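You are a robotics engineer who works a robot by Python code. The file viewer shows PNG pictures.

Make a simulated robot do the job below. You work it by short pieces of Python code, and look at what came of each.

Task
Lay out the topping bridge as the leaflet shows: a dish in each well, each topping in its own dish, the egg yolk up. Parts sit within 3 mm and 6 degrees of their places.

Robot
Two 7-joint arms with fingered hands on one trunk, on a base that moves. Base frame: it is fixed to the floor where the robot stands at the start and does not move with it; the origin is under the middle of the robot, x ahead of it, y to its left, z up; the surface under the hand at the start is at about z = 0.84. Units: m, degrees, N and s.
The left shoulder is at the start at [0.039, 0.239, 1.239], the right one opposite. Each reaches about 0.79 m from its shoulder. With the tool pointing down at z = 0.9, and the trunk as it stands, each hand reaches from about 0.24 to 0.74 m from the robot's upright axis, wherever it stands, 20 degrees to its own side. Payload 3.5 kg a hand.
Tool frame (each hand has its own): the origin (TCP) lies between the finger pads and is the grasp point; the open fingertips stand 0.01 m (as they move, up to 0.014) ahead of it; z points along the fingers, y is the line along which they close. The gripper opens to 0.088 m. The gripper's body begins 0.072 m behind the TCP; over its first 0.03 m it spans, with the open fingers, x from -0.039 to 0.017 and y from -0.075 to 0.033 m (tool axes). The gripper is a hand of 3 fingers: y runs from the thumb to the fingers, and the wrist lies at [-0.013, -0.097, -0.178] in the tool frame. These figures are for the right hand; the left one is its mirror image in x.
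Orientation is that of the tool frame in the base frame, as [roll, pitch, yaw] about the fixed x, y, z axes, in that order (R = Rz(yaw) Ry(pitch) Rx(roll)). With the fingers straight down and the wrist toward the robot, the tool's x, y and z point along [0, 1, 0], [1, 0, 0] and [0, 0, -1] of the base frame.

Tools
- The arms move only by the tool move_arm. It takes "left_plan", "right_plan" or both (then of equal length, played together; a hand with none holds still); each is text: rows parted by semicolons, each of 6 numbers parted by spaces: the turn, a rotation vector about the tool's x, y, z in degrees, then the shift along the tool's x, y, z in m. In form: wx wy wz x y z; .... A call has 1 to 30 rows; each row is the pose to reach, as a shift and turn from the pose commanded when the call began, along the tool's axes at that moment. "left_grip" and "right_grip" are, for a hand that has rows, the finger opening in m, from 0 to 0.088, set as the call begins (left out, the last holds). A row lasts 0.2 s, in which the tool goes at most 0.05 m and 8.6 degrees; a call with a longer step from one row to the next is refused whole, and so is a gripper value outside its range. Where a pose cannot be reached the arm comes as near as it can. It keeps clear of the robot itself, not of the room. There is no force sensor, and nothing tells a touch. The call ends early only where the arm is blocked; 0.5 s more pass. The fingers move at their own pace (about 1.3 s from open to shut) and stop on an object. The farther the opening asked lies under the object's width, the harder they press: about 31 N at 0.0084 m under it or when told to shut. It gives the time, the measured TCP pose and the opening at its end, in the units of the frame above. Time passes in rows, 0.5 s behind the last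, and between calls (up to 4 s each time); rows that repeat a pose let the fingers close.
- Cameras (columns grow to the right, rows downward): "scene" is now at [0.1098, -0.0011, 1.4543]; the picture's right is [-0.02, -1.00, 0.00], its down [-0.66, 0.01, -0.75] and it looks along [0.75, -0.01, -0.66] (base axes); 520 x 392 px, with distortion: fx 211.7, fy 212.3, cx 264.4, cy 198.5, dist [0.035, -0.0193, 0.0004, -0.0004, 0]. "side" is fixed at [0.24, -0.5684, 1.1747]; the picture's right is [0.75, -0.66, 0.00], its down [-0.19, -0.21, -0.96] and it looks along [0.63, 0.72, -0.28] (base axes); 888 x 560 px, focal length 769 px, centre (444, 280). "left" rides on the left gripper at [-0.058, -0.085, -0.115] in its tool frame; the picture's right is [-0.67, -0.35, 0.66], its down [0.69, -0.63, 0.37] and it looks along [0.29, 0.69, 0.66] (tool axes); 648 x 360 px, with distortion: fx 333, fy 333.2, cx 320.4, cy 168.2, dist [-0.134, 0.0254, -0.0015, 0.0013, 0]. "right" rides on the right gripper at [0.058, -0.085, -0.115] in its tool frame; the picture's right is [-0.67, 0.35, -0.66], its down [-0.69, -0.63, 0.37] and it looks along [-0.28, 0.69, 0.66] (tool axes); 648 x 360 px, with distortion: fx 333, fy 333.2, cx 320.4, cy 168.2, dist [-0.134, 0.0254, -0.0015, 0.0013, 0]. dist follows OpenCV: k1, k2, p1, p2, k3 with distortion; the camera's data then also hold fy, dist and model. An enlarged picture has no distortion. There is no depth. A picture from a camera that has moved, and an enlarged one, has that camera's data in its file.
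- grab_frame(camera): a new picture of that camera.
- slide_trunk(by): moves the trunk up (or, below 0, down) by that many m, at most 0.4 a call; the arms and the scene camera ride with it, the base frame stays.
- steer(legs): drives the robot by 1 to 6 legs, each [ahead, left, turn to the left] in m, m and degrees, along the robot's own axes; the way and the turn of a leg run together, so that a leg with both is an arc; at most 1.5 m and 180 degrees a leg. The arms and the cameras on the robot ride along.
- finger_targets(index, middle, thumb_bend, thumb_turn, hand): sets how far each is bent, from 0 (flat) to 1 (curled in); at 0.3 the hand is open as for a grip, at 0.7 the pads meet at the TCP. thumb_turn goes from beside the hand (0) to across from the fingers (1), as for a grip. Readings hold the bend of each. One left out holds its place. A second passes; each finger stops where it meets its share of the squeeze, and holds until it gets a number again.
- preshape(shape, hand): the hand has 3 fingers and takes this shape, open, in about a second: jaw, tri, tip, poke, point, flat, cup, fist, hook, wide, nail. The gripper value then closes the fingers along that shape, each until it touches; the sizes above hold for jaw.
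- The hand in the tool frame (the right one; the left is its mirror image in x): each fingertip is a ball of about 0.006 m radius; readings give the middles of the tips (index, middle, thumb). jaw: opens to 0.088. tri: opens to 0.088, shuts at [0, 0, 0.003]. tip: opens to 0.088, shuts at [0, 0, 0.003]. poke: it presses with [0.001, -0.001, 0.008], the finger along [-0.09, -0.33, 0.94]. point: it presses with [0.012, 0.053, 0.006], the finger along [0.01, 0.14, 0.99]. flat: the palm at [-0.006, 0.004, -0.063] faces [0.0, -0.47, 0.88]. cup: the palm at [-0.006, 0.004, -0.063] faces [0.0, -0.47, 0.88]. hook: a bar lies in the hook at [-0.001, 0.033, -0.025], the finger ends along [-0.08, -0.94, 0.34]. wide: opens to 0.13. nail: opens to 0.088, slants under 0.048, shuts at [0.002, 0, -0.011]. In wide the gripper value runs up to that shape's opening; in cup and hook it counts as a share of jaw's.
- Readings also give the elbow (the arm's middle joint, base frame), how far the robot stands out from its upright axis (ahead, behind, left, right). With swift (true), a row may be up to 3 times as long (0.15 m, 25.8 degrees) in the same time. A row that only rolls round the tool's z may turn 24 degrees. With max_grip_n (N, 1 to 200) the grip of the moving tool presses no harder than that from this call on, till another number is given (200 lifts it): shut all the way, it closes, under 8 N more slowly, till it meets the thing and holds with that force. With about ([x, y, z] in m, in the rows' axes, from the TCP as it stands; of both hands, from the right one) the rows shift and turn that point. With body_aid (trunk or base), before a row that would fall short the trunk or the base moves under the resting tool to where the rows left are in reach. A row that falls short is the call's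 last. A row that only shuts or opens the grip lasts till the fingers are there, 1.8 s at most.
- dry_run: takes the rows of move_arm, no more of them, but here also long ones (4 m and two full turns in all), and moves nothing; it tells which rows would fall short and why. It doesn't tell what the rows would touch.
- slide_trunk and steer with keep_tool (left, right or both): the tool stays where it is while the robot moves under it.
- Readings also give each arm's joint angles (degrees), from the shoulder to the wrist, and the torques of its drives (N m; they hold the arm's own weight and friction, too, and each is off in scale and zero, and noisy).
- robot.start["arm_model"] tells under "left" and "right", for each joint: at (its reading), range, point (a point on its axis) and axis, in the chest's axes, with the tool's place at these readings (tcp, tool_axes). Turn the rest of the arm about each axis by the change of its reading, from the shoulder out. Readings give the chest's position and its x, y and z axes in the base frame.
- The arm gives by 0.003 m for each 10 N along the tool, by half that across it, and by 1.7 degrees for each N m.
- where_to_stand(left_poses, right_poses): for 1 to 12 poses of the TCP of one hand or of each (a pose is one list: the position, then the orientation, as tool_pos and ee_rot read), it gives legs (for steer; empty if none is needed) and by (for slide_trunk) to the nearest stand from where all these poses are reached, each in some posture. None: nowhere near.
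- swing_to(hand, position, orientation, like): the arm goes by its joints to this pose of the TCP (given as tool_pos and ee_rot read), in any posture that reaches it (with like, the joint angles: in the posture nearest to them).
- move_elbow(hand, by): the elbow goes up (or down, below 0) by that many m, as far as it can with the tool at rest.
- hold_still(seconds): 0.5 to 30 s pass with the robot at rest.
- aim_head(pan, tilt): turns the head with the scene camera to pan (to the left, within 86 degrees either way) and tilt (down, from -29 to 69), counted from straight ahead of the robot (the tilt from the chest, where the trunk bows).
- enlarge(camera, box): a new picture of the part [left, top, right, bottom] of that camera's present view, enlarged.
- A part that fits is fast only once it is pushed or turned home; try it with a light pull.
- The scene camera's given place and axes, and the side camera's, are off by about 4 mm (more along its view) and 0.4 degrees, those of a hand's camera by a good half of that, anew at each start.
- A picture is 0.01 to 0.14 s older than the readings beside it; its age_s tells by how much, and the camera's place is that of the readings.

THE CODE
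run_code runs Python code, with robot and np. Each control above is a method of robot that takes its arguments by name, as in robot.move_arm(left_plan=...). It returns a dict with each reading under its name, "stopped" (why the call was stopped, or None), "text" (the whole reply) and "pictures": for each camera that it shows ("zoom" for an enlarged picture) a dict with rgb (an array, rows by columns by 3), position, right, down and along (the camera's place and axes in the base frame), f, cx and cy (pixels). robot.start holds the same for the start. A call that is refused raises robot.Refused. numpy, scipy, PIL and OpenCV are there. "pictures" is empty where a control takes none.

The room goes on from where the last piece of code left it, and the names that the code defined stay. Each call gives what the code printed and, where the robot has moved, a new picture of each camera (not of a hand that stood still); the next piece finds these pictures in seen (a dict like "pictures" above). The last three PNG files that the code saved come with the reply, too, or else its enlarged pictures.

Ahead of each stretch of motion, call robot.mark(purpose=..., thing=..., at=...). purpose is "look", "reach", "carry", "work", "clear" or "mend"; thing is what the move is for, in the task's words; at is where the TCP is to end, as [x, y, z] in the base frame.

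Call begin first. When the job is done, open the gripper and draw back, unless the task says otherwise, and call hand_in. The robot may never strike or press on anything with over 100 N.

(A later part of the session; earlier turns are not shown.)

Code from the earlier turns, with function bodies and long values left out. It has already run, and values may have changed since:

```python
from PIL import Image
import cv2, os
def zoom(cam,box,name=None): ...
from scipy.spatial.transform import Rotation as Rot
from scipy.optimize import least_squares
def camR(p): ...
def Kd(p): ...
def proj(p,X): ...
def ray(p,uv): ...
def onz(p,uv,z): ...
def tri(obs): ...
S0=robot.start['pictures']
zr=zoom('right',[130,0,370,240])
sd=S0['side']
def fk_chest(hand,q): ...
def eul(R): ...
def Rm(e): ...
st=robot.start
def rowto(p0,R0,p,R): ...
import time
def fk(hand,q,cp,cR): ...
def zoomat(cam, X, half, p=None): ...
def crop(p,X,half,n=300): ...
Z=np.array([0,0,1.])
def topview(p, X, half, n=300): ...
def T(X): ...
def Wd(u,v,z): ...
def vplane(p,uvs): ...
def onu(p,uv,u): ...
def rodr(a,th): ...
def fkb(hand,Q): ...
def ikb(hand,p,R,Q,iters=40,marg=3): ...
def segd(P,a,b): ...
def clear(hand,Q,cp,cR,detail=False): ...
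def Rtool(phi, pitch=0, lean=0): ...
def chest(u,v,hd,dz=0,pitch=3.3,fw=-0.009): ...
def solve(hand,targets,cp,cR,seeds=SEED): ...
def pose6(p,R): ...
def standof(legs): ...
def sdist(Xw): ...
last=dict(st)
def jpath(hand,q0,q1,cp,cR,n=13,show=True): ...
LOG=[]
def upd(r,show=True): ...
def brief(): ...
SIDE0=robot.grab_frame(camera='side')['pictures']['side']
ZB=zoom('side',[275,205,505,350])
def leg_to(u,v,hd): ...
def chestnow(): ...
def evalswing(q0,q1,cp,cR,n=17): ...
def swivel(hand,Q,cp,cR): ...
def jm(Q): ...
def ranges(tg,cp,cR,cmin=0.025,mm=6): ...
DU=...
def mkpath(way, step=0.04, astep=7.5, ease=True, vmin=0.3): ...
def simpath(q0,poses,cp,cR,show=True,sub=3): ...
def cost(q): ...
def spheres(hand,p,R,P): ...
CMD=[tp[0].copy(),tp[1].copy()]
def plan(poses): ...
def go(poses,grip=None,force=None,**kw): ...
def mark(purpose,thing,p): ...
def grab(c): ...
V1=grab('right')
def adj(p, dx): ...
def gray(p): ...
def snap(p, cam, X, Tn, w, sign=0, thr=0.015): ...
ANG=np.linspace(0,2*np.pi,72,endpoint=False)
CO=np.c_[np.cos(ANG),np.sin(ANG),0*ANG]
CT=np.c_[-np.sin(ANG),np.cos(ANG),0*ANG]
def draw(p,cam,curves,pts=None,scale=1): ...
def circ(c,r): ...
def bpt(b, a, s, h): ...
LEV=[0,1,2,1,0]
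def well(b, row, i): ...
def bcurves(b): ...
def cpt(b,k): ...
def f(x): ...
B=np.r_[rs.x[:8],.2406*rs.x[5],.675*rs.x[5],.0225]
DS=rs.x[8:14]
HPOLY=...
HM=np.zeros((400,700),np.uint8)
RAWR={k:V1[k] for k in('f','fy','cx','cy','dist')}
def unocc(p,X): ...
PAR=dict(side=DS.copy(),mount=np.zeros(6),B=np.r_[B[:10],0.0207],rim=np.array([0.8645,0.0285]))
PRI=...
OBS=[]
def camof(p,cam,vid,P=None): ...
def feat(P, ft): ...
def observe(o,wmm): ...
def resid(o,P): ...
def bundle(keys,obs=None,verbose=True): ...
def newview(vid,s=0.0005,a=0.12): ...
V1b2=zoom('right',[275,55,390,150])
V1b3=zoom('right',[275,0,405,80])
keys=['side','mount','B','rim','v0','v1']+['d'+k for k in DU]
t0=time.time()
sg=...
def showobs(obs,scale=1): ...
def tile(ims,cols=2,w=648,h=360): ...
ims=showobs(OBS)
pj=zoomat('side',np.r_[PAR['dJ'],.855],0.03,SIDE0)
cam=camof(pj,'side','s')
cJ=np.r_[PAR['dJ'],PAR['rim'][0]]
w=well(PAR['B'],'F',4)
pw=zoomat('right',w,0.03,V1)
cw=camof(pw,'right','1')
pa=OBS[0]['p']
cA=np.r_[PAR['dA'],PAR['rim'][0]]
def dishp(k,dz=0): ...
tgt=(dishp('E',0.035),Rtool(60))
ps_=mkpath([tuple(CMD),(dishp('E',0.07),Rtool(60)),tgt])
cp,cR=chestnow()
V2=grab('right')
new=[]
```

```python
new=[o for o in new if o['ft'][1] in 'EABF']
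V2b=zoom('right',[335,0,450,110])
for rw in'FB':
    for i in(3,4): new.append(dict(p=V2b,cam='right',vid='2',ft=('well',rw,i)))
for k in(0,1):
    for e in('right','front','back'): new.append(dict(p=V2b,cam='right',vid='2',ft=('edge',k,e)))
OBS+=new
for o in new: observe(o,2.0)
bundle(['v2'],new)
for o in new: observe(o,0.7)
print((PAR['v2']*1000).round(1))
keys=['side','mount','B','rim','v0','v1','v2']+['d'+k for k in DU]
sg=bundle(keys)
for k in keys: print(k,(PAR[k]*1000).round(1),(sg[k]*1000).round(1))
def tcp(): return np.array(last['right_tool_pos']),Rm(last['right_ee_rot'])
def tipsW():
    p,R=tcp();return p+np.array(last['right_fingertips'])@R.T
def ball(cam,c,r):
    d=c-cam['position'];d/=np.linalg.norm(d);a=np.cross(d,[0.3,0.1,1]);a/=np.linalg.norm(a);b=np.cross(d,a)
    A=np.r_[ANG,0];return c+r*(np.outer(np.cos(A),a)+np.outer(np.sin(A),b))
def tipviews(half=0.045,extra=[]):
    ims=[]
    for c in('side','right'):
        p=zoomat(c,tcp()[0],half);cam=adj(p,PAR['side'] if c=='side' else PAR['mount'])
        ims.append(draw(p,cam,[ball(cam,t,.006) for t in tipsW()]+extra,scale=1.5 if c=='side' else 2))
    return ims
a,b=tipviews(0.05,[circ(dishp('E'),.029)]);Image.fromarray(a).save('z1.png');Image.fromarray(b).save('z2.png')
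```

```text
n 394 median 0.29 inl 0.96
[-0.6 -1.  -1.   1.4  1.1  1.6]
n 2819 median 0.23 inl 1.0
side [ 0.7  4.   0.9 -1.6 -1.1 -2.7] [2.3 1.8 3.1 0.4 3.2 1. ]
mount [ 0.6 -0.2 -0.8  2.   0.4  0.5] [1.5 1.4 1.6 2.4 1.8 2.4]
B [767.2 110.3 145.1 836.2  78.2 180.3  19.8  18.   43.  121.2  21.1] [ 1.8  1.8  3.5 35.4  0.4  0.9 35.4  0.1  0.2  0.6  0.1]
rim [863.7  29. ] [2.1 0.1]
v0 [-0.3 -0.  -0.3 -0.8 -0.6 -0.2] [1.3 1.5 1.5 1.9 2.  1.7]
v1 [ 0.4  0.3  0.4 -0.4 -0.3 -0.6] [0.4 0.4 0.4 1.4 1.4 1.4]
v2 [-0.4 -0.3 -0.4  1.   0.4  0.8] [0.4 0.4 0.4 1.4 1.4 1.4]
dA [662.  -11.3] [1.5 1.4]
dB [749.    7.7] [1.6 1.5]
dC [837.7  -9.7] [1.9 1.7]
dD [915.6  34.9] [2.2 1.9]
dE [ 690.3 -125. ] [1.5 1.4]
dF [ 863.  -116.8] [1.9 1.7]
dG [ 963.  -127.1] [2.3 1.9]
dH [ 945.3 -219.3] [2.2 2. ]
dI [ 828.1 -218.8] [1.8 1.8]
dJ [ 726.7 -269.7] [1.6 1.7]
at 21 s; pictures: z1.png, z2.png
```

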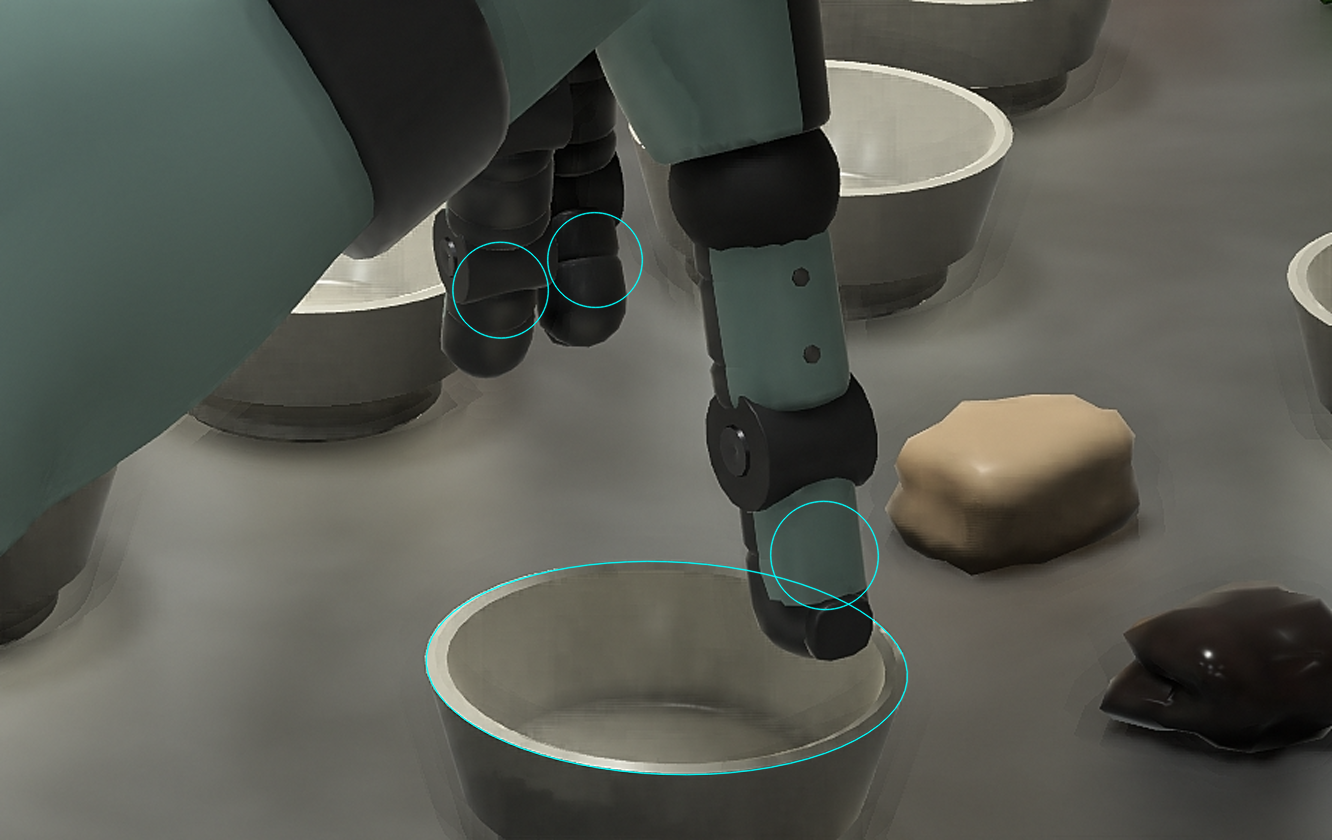

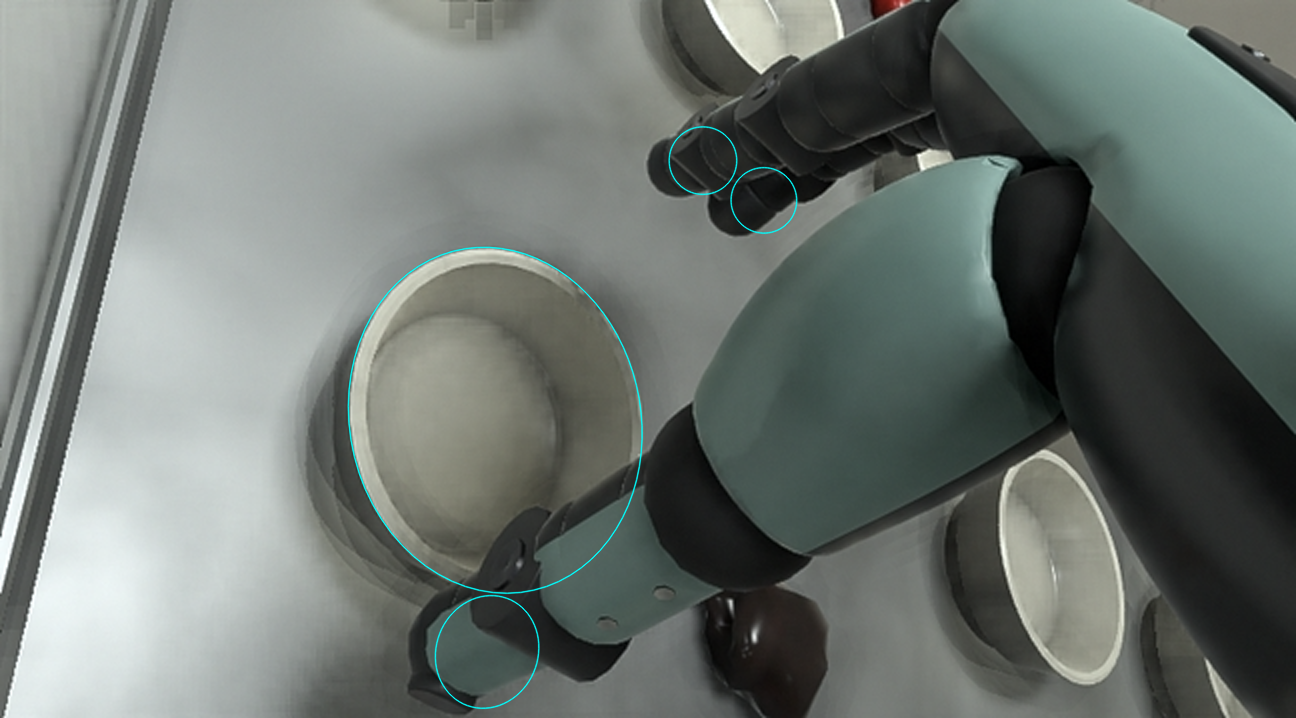

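```python
ims=[]
for h in('left','right'):
    p=np.array(last[h+'_tool_pos']);R=Rm(last[h+'_ee_rot']);tw=p+np.array(last[h+'_fingertips'])@R.T
    g=grab(h)
    for c in(tw[:2].mean(0),tw[2]):
        pz=zoomat(h,c,0.018,g);ims.append(draw(pz,pz,[ball(pz,t,.006) for t in tw]))
    print(h,R.T@(g['position']-p),camR(g)@R)
tile(ims).save('z1.png')
ims=[]
for h in('left','right'):
    p=np.array(st[h+'_tool_pos']);R=Rm(st[h+'_ee_rot']);tw=p+np.array(st[h+'_fingertips'])@R.T
    im=draw(sd,sd,[ball(sd,t,.006) for t in tw],scale=4)
    uv=proj(sd,p)[0]*4;x0=max(0,int(uv[0]-450));y0=max(0,int(uv[1]-250));ims.append(im[y0:y0+500,x0:x0+900])
tile(ims,1,900,500).save('z2.png')
```

```text
left [-0.05780823 -0.085695   -0.11469911] [[-0.66919726 -0.34981972  0.65559224]
 [ 0.68664699 -0.62837226  0.36560116]
 [ 0.28406148  0.69481973  0.66070766]]
right [ 0.05874641 -0.08528842 -0.1120027 ] [[-0.66895886  0.34937162 -0.65607432]
 [-0.68576453 -0.63059101  0.36343086]
 [-0.28674214  0.69303279  0.66142611]]
at 21 s; pictures: z1.png, z2.png
```

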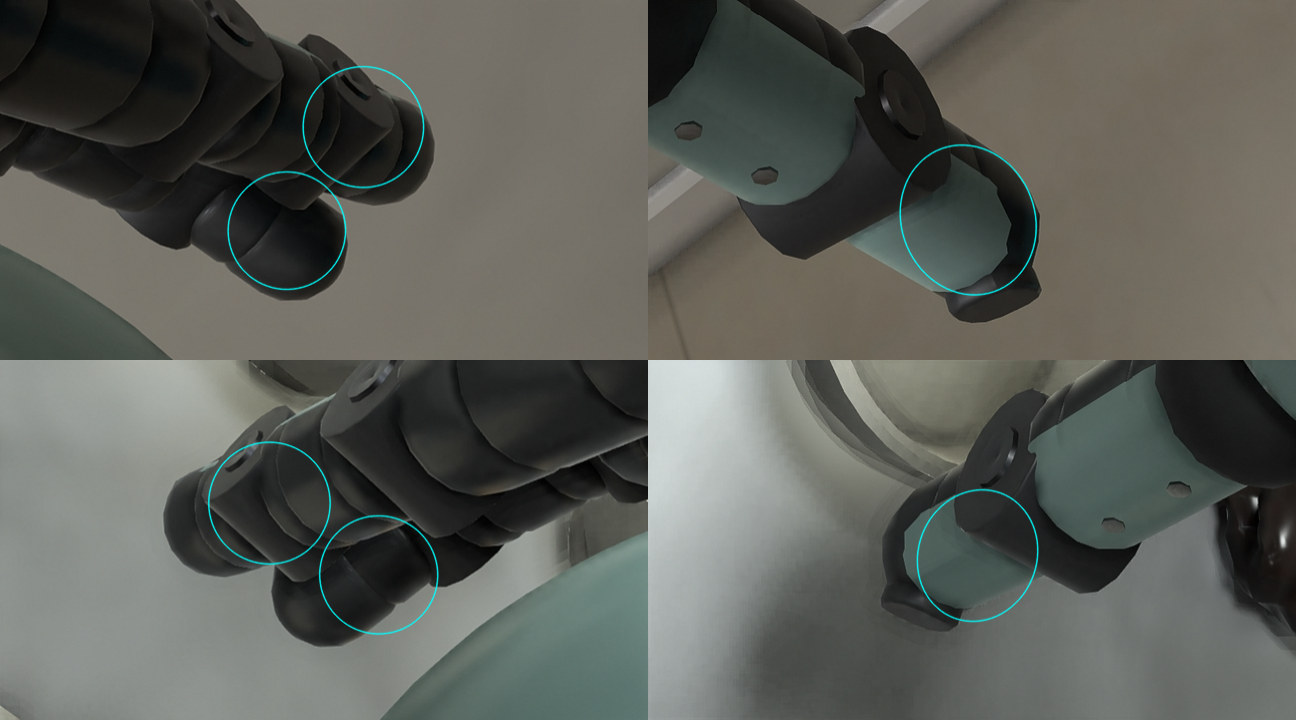

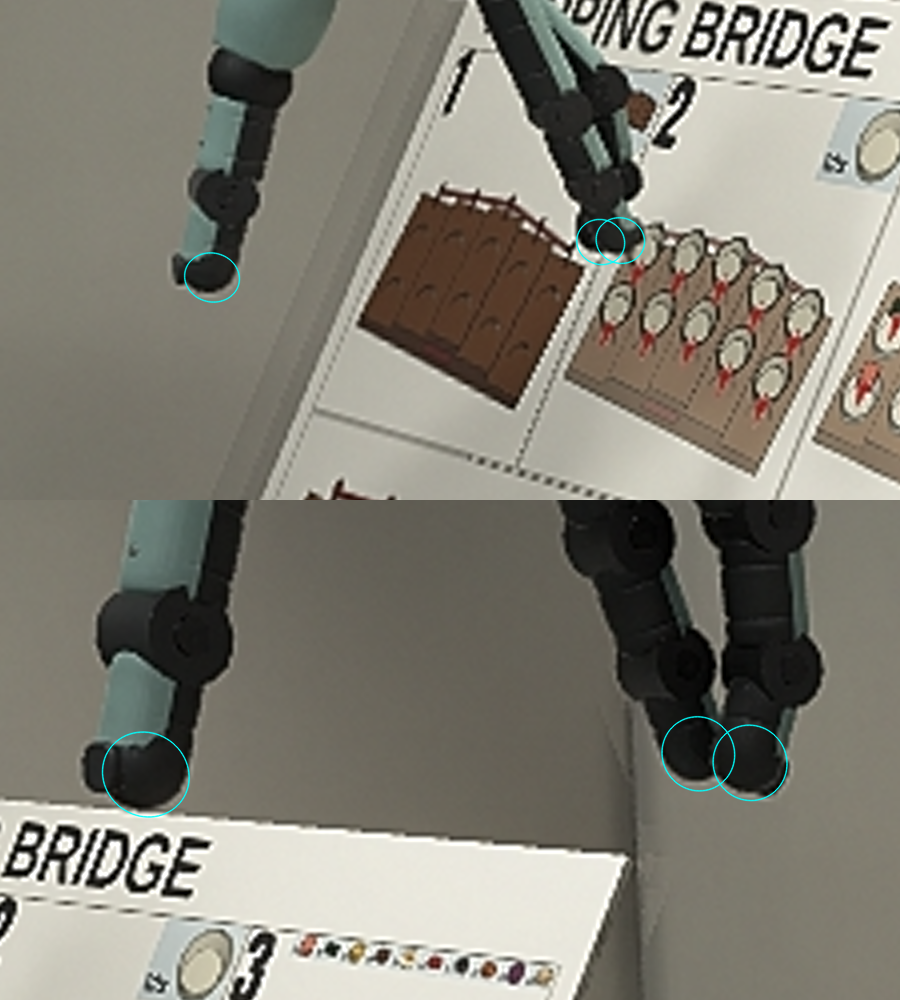

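```python
p_,R_=np.array(st['right_tool_pos']),Rm(st['right_ee_rot']);g=S0['right']
print(R_.T@(g['position']-p_),camR(g)@R_)
p_,R_=np.array(st['left_tool_pos']),Rm(st['left_ee_rot']);g=S0['left']
print(R_.T@(g['position']-p_),camR(g)@R_)
i=[k for k,l in enumerate(LOG) if l.get('time_s')==19.2][0]
p_,R_=np.array(LOG[i]['right_tool_pos']),Rm(LOG[i]['right_ee_rot']);g=V1
print(R_.T@(g['position']-p_),camR(g)@R_)
g=grab('right');print(V2['position'],g['position'],V2['age_s'],OBS[-1]['p']['position'],[o['p']['position'] for o in new[:4]])
print(robot.grab_frame(camera='right')['text'])
print(robot.dry_run(right_plan='0 0 0 0 0 0')['text'], CMD[0])
```

```text
[ 0.0584     -0.08659936 -0.11414903] [[-0.6691054   0.34905344 -0.65609425]
 [-0.68621246 -0.62913054  0.36511261]
 [-0.28532512  0.69451887  0.66047946]]
[-0.05719571 -0.08460425 -0.11695252] [[-0.67105861 -0.34797721  0.65466954]
 [ 0.68467985 -0.62960556  0.36716527]
 [ 0.28441844  0.69462846  0.66075522]]
[ 0.0585652  -0.08443422 -0.11330512] [[-0.67040268  0.34819723 -0.65522434]
 [-0.68469893 -0.63057516  0.36546181]
 [-0.2859154   0.69363798  0.66114955]]
[ 0.6035 -0.1813  1.0128] [ 0.6035 -0.1813  1.0128] 0.03 [ 0.6035 -0.1813  1.0128] [array([ 0.6035, -0.1813,  1.0128]), array([ 0.6035, -0.1813,  1.0128]), array([ 0.6035, -0.1813,  1.0128]), array([ 0.6035, -0.1813,  1.0128])]
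taken
every row is in reach
right fingertips at the last pose, as now bent (base frame): [[0.7, -0.084, 0.895], [0.715, -0.087, 0.897], [0.672, -0.168, 0.897]] [ 0.68936827 -0.12516286  0.89969421]
at 21 s; pictures: scene, side
```

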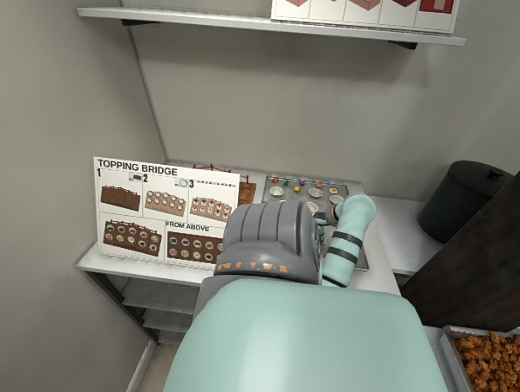

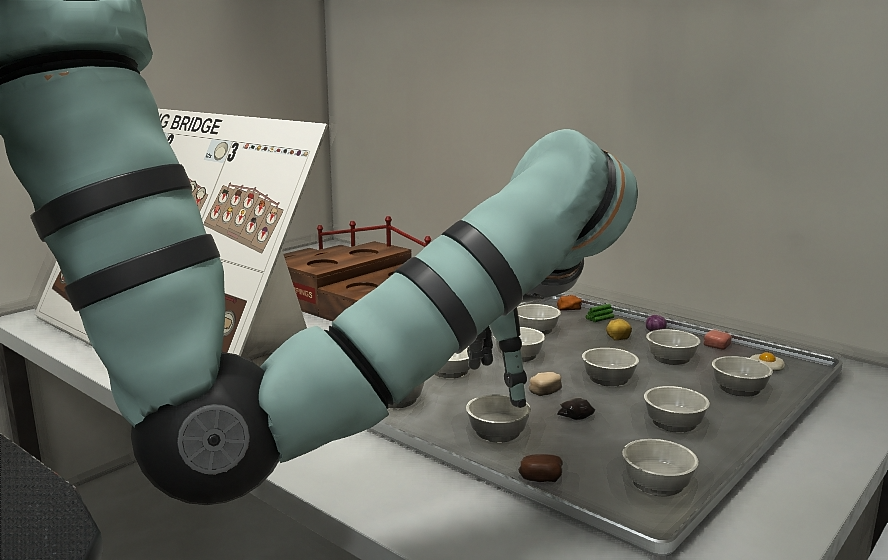

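```python
MT=np.array([0.0582,-0.0852,-0.1148]);u_,_,v_=np.linalg.svd(np.array([[-0.6698,0.3487,-0.6556],[-0.6856,-0.6298,0.3654],[-0.2852,0.6943,0.6608]]));MR=u_@v_
VP={'0':S0['right'],'1':V1,'2':V2}
def toolof(vid,P=None):
    P=P or PAR;c=adj(VP[vid],P['v'+vid]);R=camR(c).T@MR;return c['position']-R@MT,R
_feat0=feat
def feat(P,ft):
    if ft[0]=='ball':   # ('ball',vid,tip in tool frame,camera position)
        p,R=toolof(ft[1],P);c=p+R@np.array(ft[2]);d=c-ft[3];d/=np.linalg.norm(d)
        a=R[:,2]-d*(d@R[:,2]);a/=np.linalg.norm(a);b=np.cross(d,a)
        A=np.radians(np.linspace(ft[4],ft[5],20));O=np.outer(np.cos(A),a)+np.outer(np.sin(A),b);Tn=-np.outer(np.sin(A),a)+np.outer(np.cos(A),b)
        return c+P['rb'][0]*O,O,Tn
    if ft[0]=='held':   # dish in the tool frame: x,y,z,tilt x,tilt y
        p,R=toolof(ft[1],P);h=P['h'+ft[2]];Rd=R@Rot.from_rotvec([h[3],h[4],0]).as_matrix()
        return p+R@h[:3]+P['rim'][1]*CO@Rd.T,CO@Rd.T,CT@Rd.T
    return _feat0(P,ft)
def observe(o,wmm):
    p=o['p'];cam=camof(p,o['cam'],o['vid']);X,On,Tn=feat(PAR,o['ft'])
    dist=np.linalg.norm(X.mean(0)-cam['position']);w=max(2,int(round(wmm*1e-3/dist*p['f'])))
    sign={'dish':-1,'seat':-1,'held':-1,'well':1,'edge':0,'ball':1}[o['ft'][0]]
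    uv,n,ok=snap(p,cam,X,(On,Tn),w,sign)
    if o['cam']=='right' and o['ft'][0]!='ball': ok&=unocc(cam,X)
    if o['ft'][0]=='well':
        d=X.mean(0)-cam['position'];d[2]=0;d/=np.linalg.norm(d); ok&=(On@d>-0.25)|o.get('all',False)
    if 'mask' in o: ok&=o['mask']
    o['uv'],o['n'],o['ok']=uv[ok],n[ok],ok;o['sig']=max(0.6,0.12e-3/dist*p['f'])
PAR['rb']=np.array([0.0055])
for v_ in('1','2'): PRI['v'+v_]=(np.zeros(6),np.r_[[.001]*3,[np.radians(.12)]*3])
tp_=last['right_fingertips'];new=[]
pf=zoomat('right',tipsW()[:2].mean(0),0.018);pt=zoomat('right',tipsW()[2],0.018);psd=zoomat('side',tcp()[0],0.05)
for j,(p,a0,a1) in enumerate(((pf,-70,50),(pf,-70,50),(pt,20,90))): new.append(dict(p=p,cam='right',vid='2',ft=('ball','2',tp_[j],p['position'],a0,a1)))
for j,(a0,a1) in enumerate(((-70,70),(-70,70),(20,80))): new.append(dict(p=psd,cam='side',vid='s',ft=('ball','2',tp_[j],psd['position'],a0,a1)))
for o in new: observe(o,3.5)
ims=showobs(new);tile(ims[:2]).save('z1.png');Image.fromarray(ims[2]).save('z2.png')
```

```text
at 21 s; pictures: z1.png, z2.png
```

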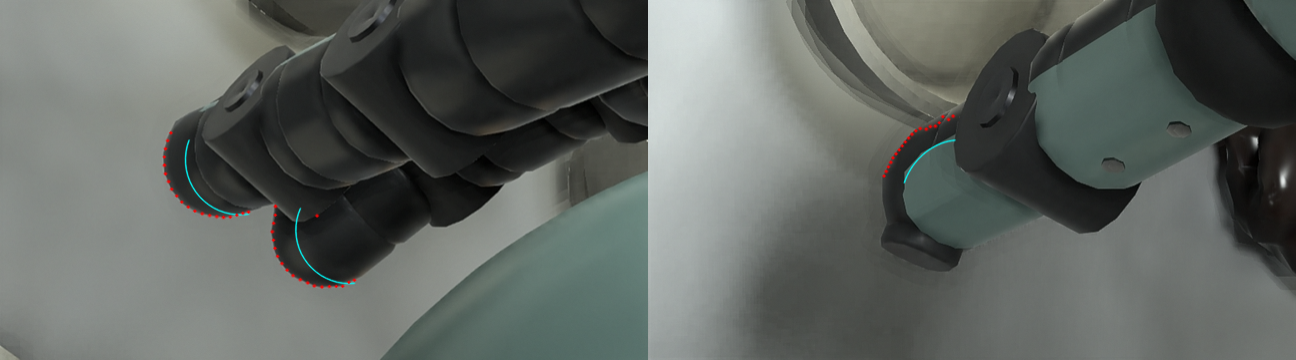

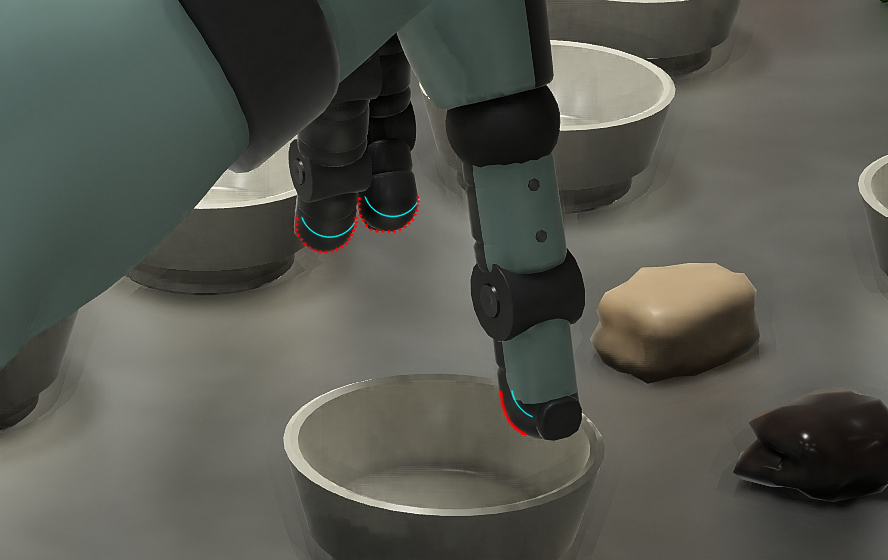

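```python
new[2]['ft']=new[2]['ft'][:4]+(10,60);observe(new[2],3.5)
PAR['rbt']=np.array([0.0062])
_feat1=feat
def feat(P,ft):
    if ft[0]=='ball' and ft[2][1]<0:
        P=dict(P);P['rb']=P['rbt']
    return _feat1(P,ft)
for o in new:o['sig']*=2
OBS+=new
keys=['side','mount','B','rim','rb','rbt','v0','v1','v2']+['d'+k for k in DU]
PRI['rb']=(np.array([.0057]),np.array([.0005]));PRI['rbt']=(np.array([.006]),np.array([.0005]))
sg=bundle(keys)
for o in new: observe(o,1.0);o['sig']*=2
sg=bundle(keys)
for k in keys: print(k,(PAR[k]*1000).round(1),(sg[k]*1000).round(1))
for v_ in'012': print(v_,toolof(v_)[0].round(4),eul(toolof(v_)[1]).round(2))
print(st['right_tool_pos'],Wd(.68,-.19,1.01),CMD[0])
ims=showobs(new);tile(ims[:2]).save('z1.png');Image.fromarray(ims[2]).save('z2.png')
```

```text
n 2939 median 0.24 inl 0.99
n 2939 median 0.23 inl 1.0
side [ 0.9  1.4  0.1 -1.5 -0.4 -2.5] [1.9 0.8 2.6 0.4 2.7 0.9]
mount [ 2.5 -0.4 -3.1  1.7  1.   0.8] [0.4 0.4 0.7 2.  1.6 2.1]
B [767.2 109.  144.4 837.8  78.1 180.1  21.4  18.   43.  121.1  21.1] [ 1.1  1.2  3.  35.4  0.3  0.7 35.4  0.1  0.2  0.5  0.1]
rim [866.8  29. ] [0.8 0.1]
rb [5.8] [0.2]
rbt [6.1] [0.3]
v0 [ 0.2 -0.4  0.6 -0.9 -0.8 -0. ] [1.1 1.  1.2 1.8 2.  1.7]
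v1 [ 0.4  0.3  0.3 -0.4 -0.7 -0.4] [0.7 0.7 0.7 1.4 1.4 1.4]
v2 [-0.4 -0.5 -0.5  0.8  0.2  1. ] [0.7 0.7 0.7 1.4 1.4 1.4]
dA [662.1 -12.4] [0.8 0.8]
dB [749.    6.6] [0.9 0.9]
dC [837.6 -10.9] [1.1 1. ]
dD [915.5  33.6] [1.3 1.2]
dE [ 690.3 -126. ] [0.8 0.7]
dF [ 862.8 -118. ] [1.1 0.9]
dG [ 962.7 -128.3] [1.4 1.1]
dH [ 944.9 -220.4] [1.4 1.2]
dI [ 827.9 -219.8] [1. 1.]
dJ [ 726.5 -270.6] [0.9 1. ]
0 [ 0.4847 -0.133   1.1476] [-179.84    0.03   90.02]
1 [ 0.6995 -0.0921  1.0076] [-179.93    0.18  158.15]
2 [ 0.6887 -0.1239  0.8983] [-179.97    0.14  158.16]
[0.4854, -0.1331, 1.1484] [ 0.69982518 -0.09351322  1.01      ] [ 0.68936827 -0.12516286  0.89969421]
at 21 s; pictures: z1.png, z2.png
```

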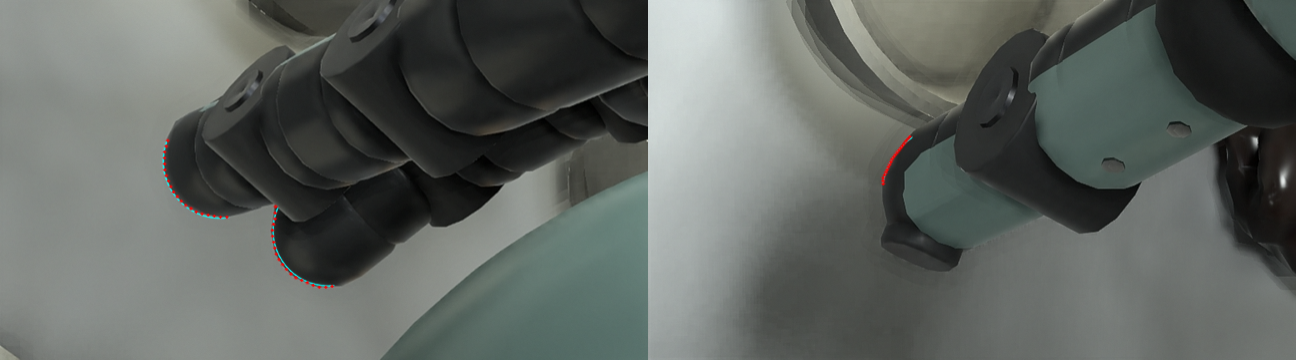

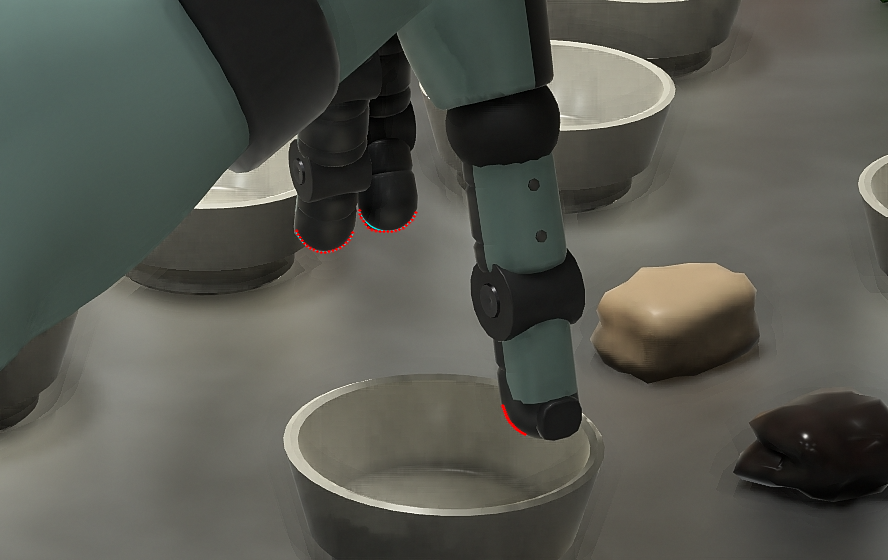

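```python
OFF=toolof('2')[0]-CMD[0];print(OFF)
def graspdish(k,phi,off):
    R=Rtool(phi);return dishp(k)-R@np.array([-0.001,0,-0.001])-off,R
g=graspdish('E',60,OFF)
r=go(mkpath([tuple(CMD),g],step=0.02))
r=go([g],grip=0.0,force=8)
print(last['right_bend'])
a,b=tipviews(0.05,[circ(dishp('E'),.029)]);Image.fromarray(a).save('z1.png');Image.fromarray(b).save('z2.png')
```

```text
[-0.00067411  0.00125452 -0.00138994]
t 21.7 stop None | TCP(uvz) [ 0.6653 -0.2202  0.8663] phi 60.2 zax [ 0.002 -0.001 -1.   ] w 0.0798 | q [-11.0, 0.2, 119.1, 108.8, 104.4, -138.0, -18.9] elb [ 0.392 -0.183  0.95 ] chest z 1.2375
EXTRA {"right joints allow a turn about the tool's z of": [240.0, -220.0]}
   err mm [-0.3  1.5 -0.9] deg [-0.  -0.1 -0.2] swivel -77 leaf 0.168 tips [[0.005, 0.0423, 0.004], [-0.0099, 0.0458, 0.0038], [-0.0001, -0.0458, 0.003]]
t 23.4 stop None | TCP(uvz) [ 0.6654 -0.2203  0.8664] phi 60.2 zax [ 0.002 -0.003 -1.   ] w 0.0599 | q [-11.1, 0.2, 119.1, 108.8, 104.4, -138.0, -18.9] elb [ 0.392 -0.183  0.95 ] chest z 1.2375
EXTRA {"right joints allow a turn about the tool's z of": [240.0, -220.0]}
   err mm [-0.2  1.5 -0.8] deg [ 0.1 -0.2 -0.2] swivel -77 leaf 0.168 tips [[0.005, 0.0423, 0.004], [-0.009, 0.0308, 0.0033], [0.0014, -0.0319, 0.0031]]
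[0.35, 0.48, 0.45, 0.99]
at 23 s; pictures: scene, right, side, z1.png, z2.png
```

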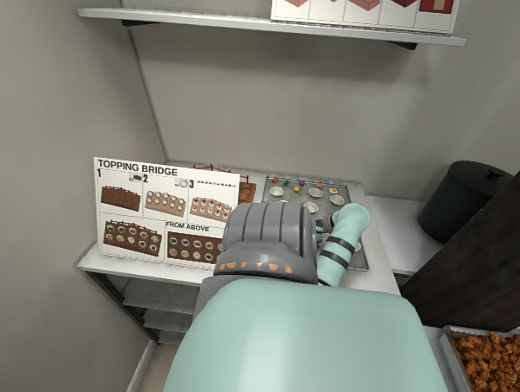

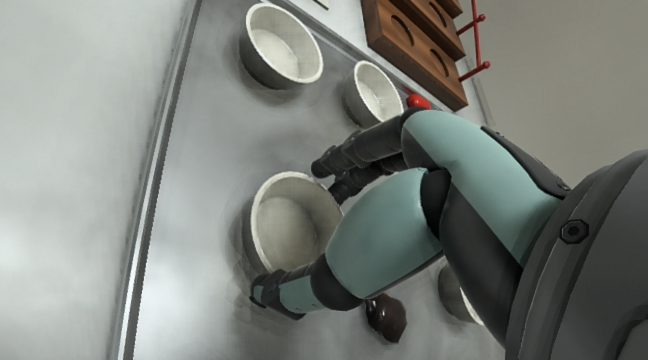

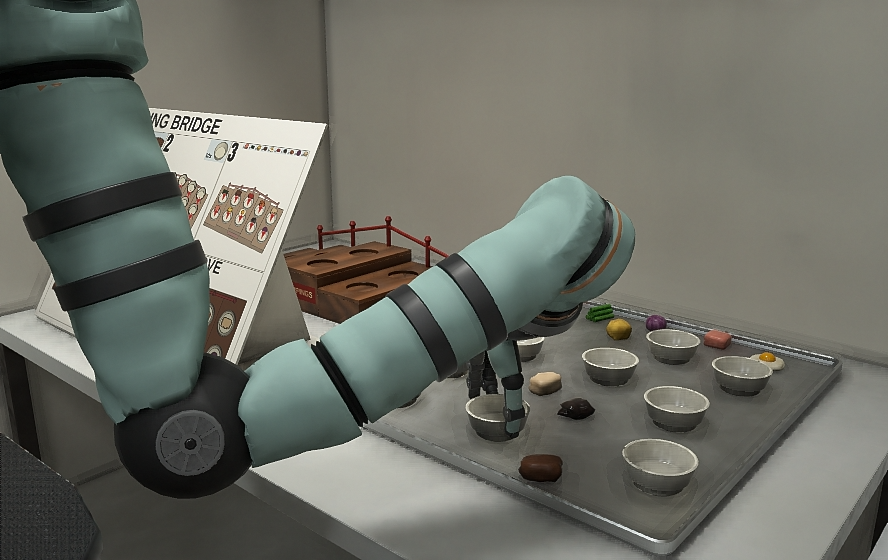

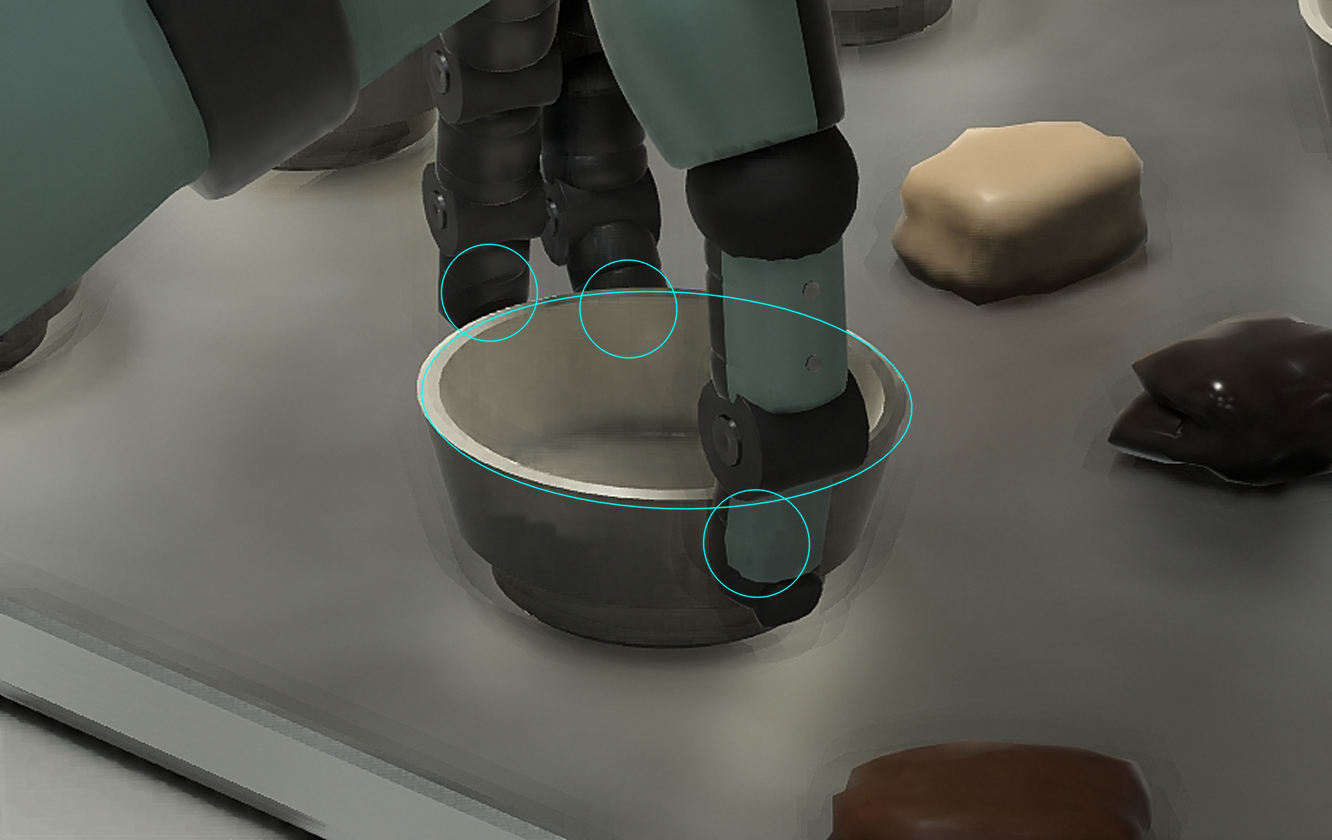

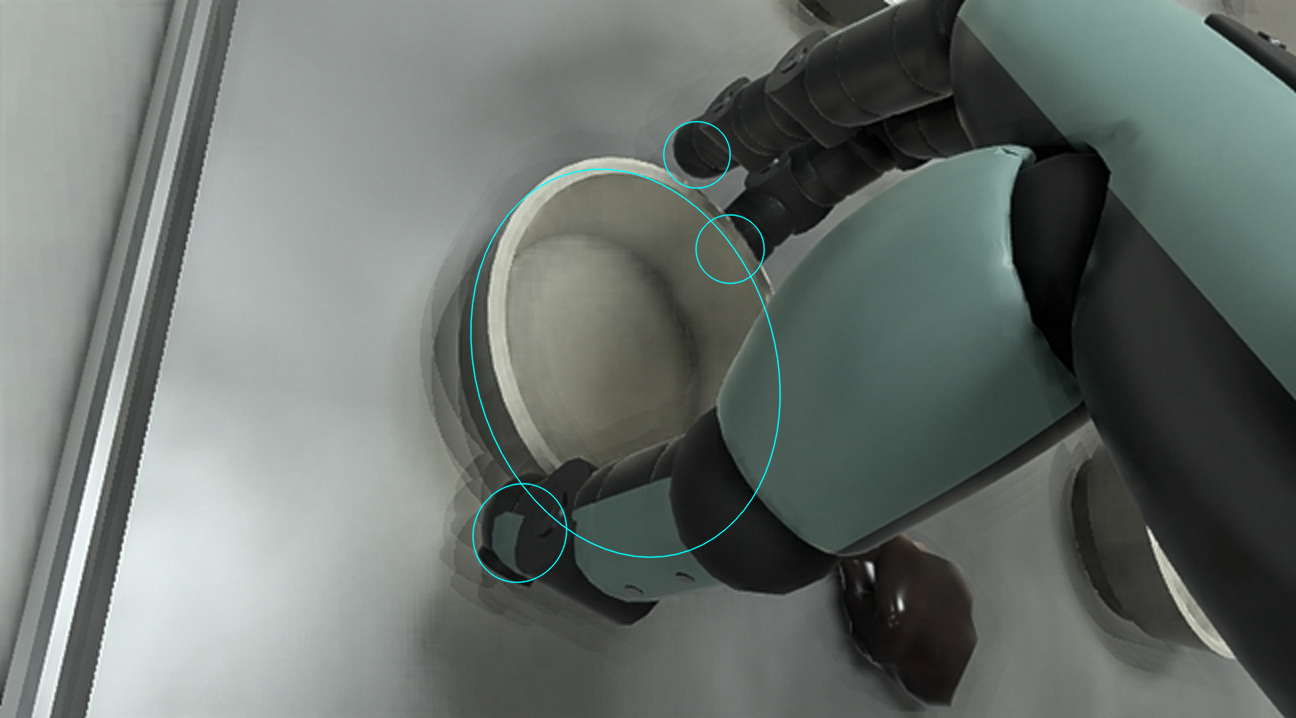

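```python
print(LOG[-1]['text'])
for l in LOG[3:]: print(l['time_s'],l['right_bend'],l['right_width'],l['right_fingertips'])
def addview(vid):
    VP[vid]=grab('right');newview(vid,0.001,0.12);return VP[vid]
def fitheld(vid,name,h0=None,show=True):
    if 'h'+name not in PAR: PAR['h'+name]=np.array([-0.001,0,-0.002,0,0]) if h0 is None else h0.copy()
    p,R=toolof(vid);pz=zoomat('right',p,0.034,VP[vid]);o=dict(p=pz,cam='right',vid=vid,ft=('held',vid,name))
    for w in(3,1.2,0.6):
        observe(o,w);sg=bundle(['h'+name],[o],verbose=False)
    h=PAR['h'+name];r=resid(o,PAR)
    print('held',(h[:3]*1000).round(1),np.degrees(h[3:]).round(1),'sig',(sg['h'+name]*1000).round(1),'n',len(r),'inl',(abs(r)<2).mean().round(2))
    return o
addview('3');o=fitheld('3','1')
Image.fromarray(showobs([o],2)[0]).save('z1.png')
z=zoom('right',[300,120,420,220],'z2.png')
```

```text
time_s: 23.4
left_tool_pos: [-0.1208, 0.1313, 0.8408]
left_ee_rot: [179.8, 0.1, -170.9]
left_width: 0.0878
left_shape: jaw
left_bend: [0.3, 0.3, 0.3, 0.97]
left_fingertips: [[-0.0047, 0.0493, 0.0013], [0.0093, 0.0492, 0.0033], [0.0004, -0.0499, 0.0013]]
left_joint angles: [-23.9, 13.4, -14.1, 136.0, 23.1, -83.9, 38.3]
left_joint torques: [-0.1, 0.12, 0.18, 4.64, -0.24, 0.14, 0.25]
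left_elbow: [-0.139, -0.2487, 0.9641]
right_tool_pos: [0.6896, -0.1255, 0.8664]
right_ee_rot: [-179.9, 0.2, 158.2]
right_width: 0.0599
right_shape: jaw
right_bend: [0.35, 0.48, 0.45, 0.99]
right_fingertips: [[0.005, 0.0423, 0.004], [-0.009, 0.0308, 0.0033], [0.0014, -0.0319, 0.0031]]
right_joint angles: [-11.1, 0.2, 119.1, 108.8, 104.4, -138.0, -18.9]
right_joint torques: [-5.74, 7.03, 3.04, 5.19, 0.26, 0.06, -0.06]
right_elbow: [0.4131, -0.1263, 0.9498]
right joints allow a turn about the tool's z of: [240.0, -220.0]
trunk travel left (down, up): [-0.313, 0.142]
robot x, y, heading: [0.1419, -0.1062, 99.3]
stands out: [0.342, 0.264, 0.355, 0.585]
chest position: [0.1431, -0.1221, 1.2375]
chest axes: [[-0.1611, 0.9855, -0.0538], [-0.9869, -0.1614, 0.0005], [-0.0082, 0.0531, 0.9986]]
head pan, tilt: [-84.0, 41.9]
17.2 [0.35, 0.35, 0.33, 0.98] 0.0799 [[0.0047, 0.0421, 0.0041], [-0.0099, 0.0458, 0.0038], [-0.0001, -0.0458, 0.003]]
19.2 [0.35, 0.35, 0.33, 0.98] 0.0798 [[0.005, 0.0407, 0.0049], [-0.0099, 0.0458, 0.0038], [-0.0001, -0.0458, 0.003]]
20.6 [0.35, 0.35, 0.33, 0.98] 0.0798 [[0.0043, 0.0424, 0.0047], [-0.0099, 0.0458, 0.0038], [-0.0001, -0.0458, 0.003]]
21.7 [0.35, 0.35, 0.33, 0.98] 0.0798 [[0.005, 0.0423, 0.004], [-0.0099, 0.0458, 0.0038], [-0.0001, -0.0458, 0.003]]
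23.4 [0.35, 0.48, 0.45, 0.99] 0.0599 [[0.005, 0.0423, 0.004], [-0.009, 0.0308, 0.0033], [0.0014, -0.0319, 0.0031]]
held [-1.2  0.7 -1.7] [ 0.5 -0. ] sig [ 0.7  2.   2.6 24.  11.1] n 29 inl 1.0
at 23 s; pictures: z1.png, z2.png
```

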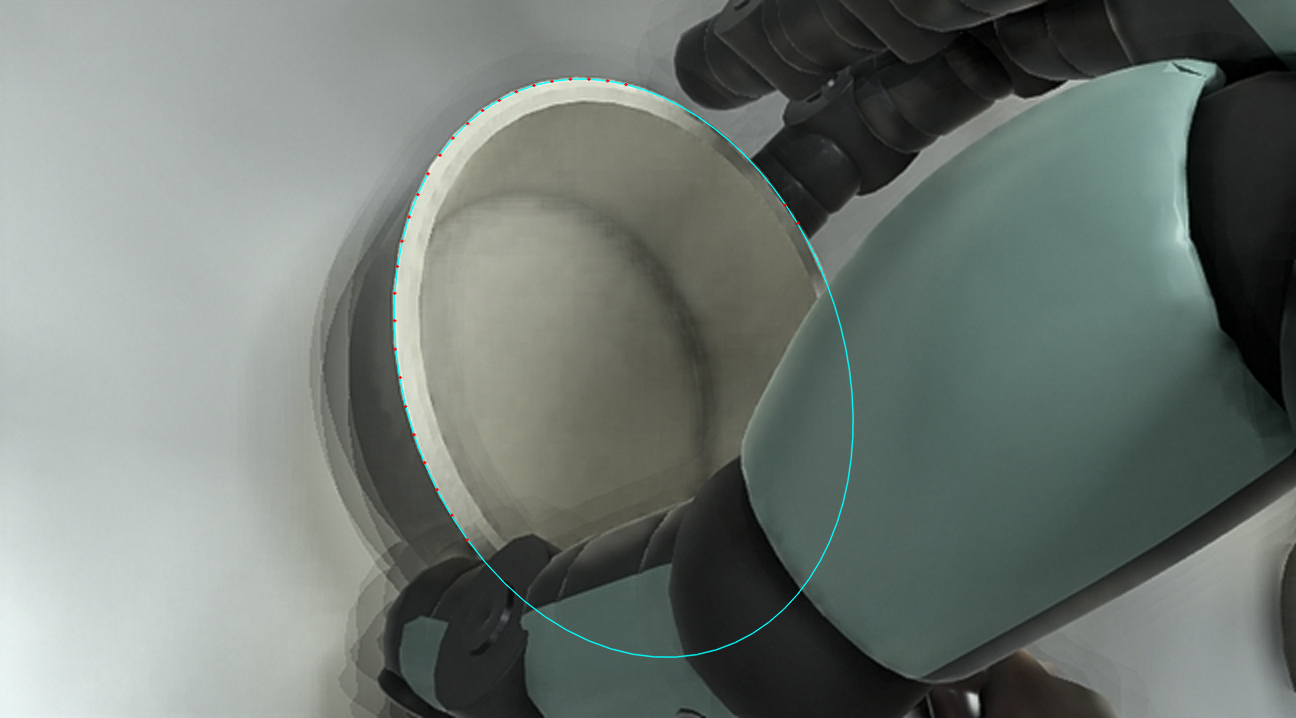

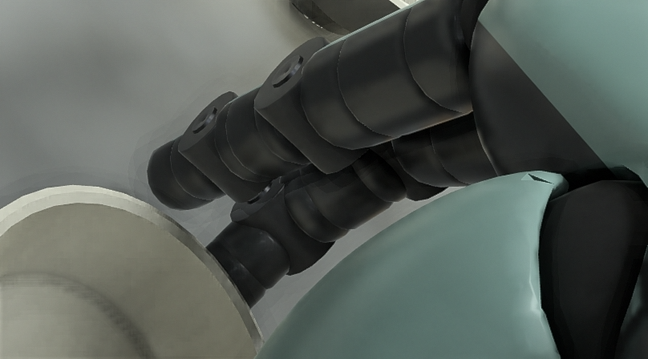

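```python
mark('mend','dish: bring the index finger onto it',CMD[0])
r=upd(robot.finger_targets(index=0.56,hand='right'))
print(last['right_bend'],last['right_fingertips'])
print([k for k in r if k not in st])
addview('4');o=fitheld('4','1')
Image.fromarray(showobs([o],2)[0]).save('z1.png')
```

```text
t 24.3 stop None | TCP(uvz) [ 0.6654 -0.2203  0.8664] phi 60.2 zax [ 0.002 -0.003 -1.   ] w 0.0532 | q [-11.0, 0.2, 119.1, 108.8, 104.4, -138.0, -18.9] elb [ 0.392 -0.183  0.95 ] chest z 1.2375
[0.38, 0.48, 0.47, 0.99] [[0.0059, 0.0368, 0.0062], [-0.0088, 0.0299, 0.0033], [0.0006, -0.0315, 0.0033]]
[]
held [-1.1  0.8 -2.4] [ 0.8 -0.5] sig [ 0.7  2.   2.6 23.8 11.7] n 29 inl 1.0
at 24 s; pictures: scene, right, side, z1.png
```

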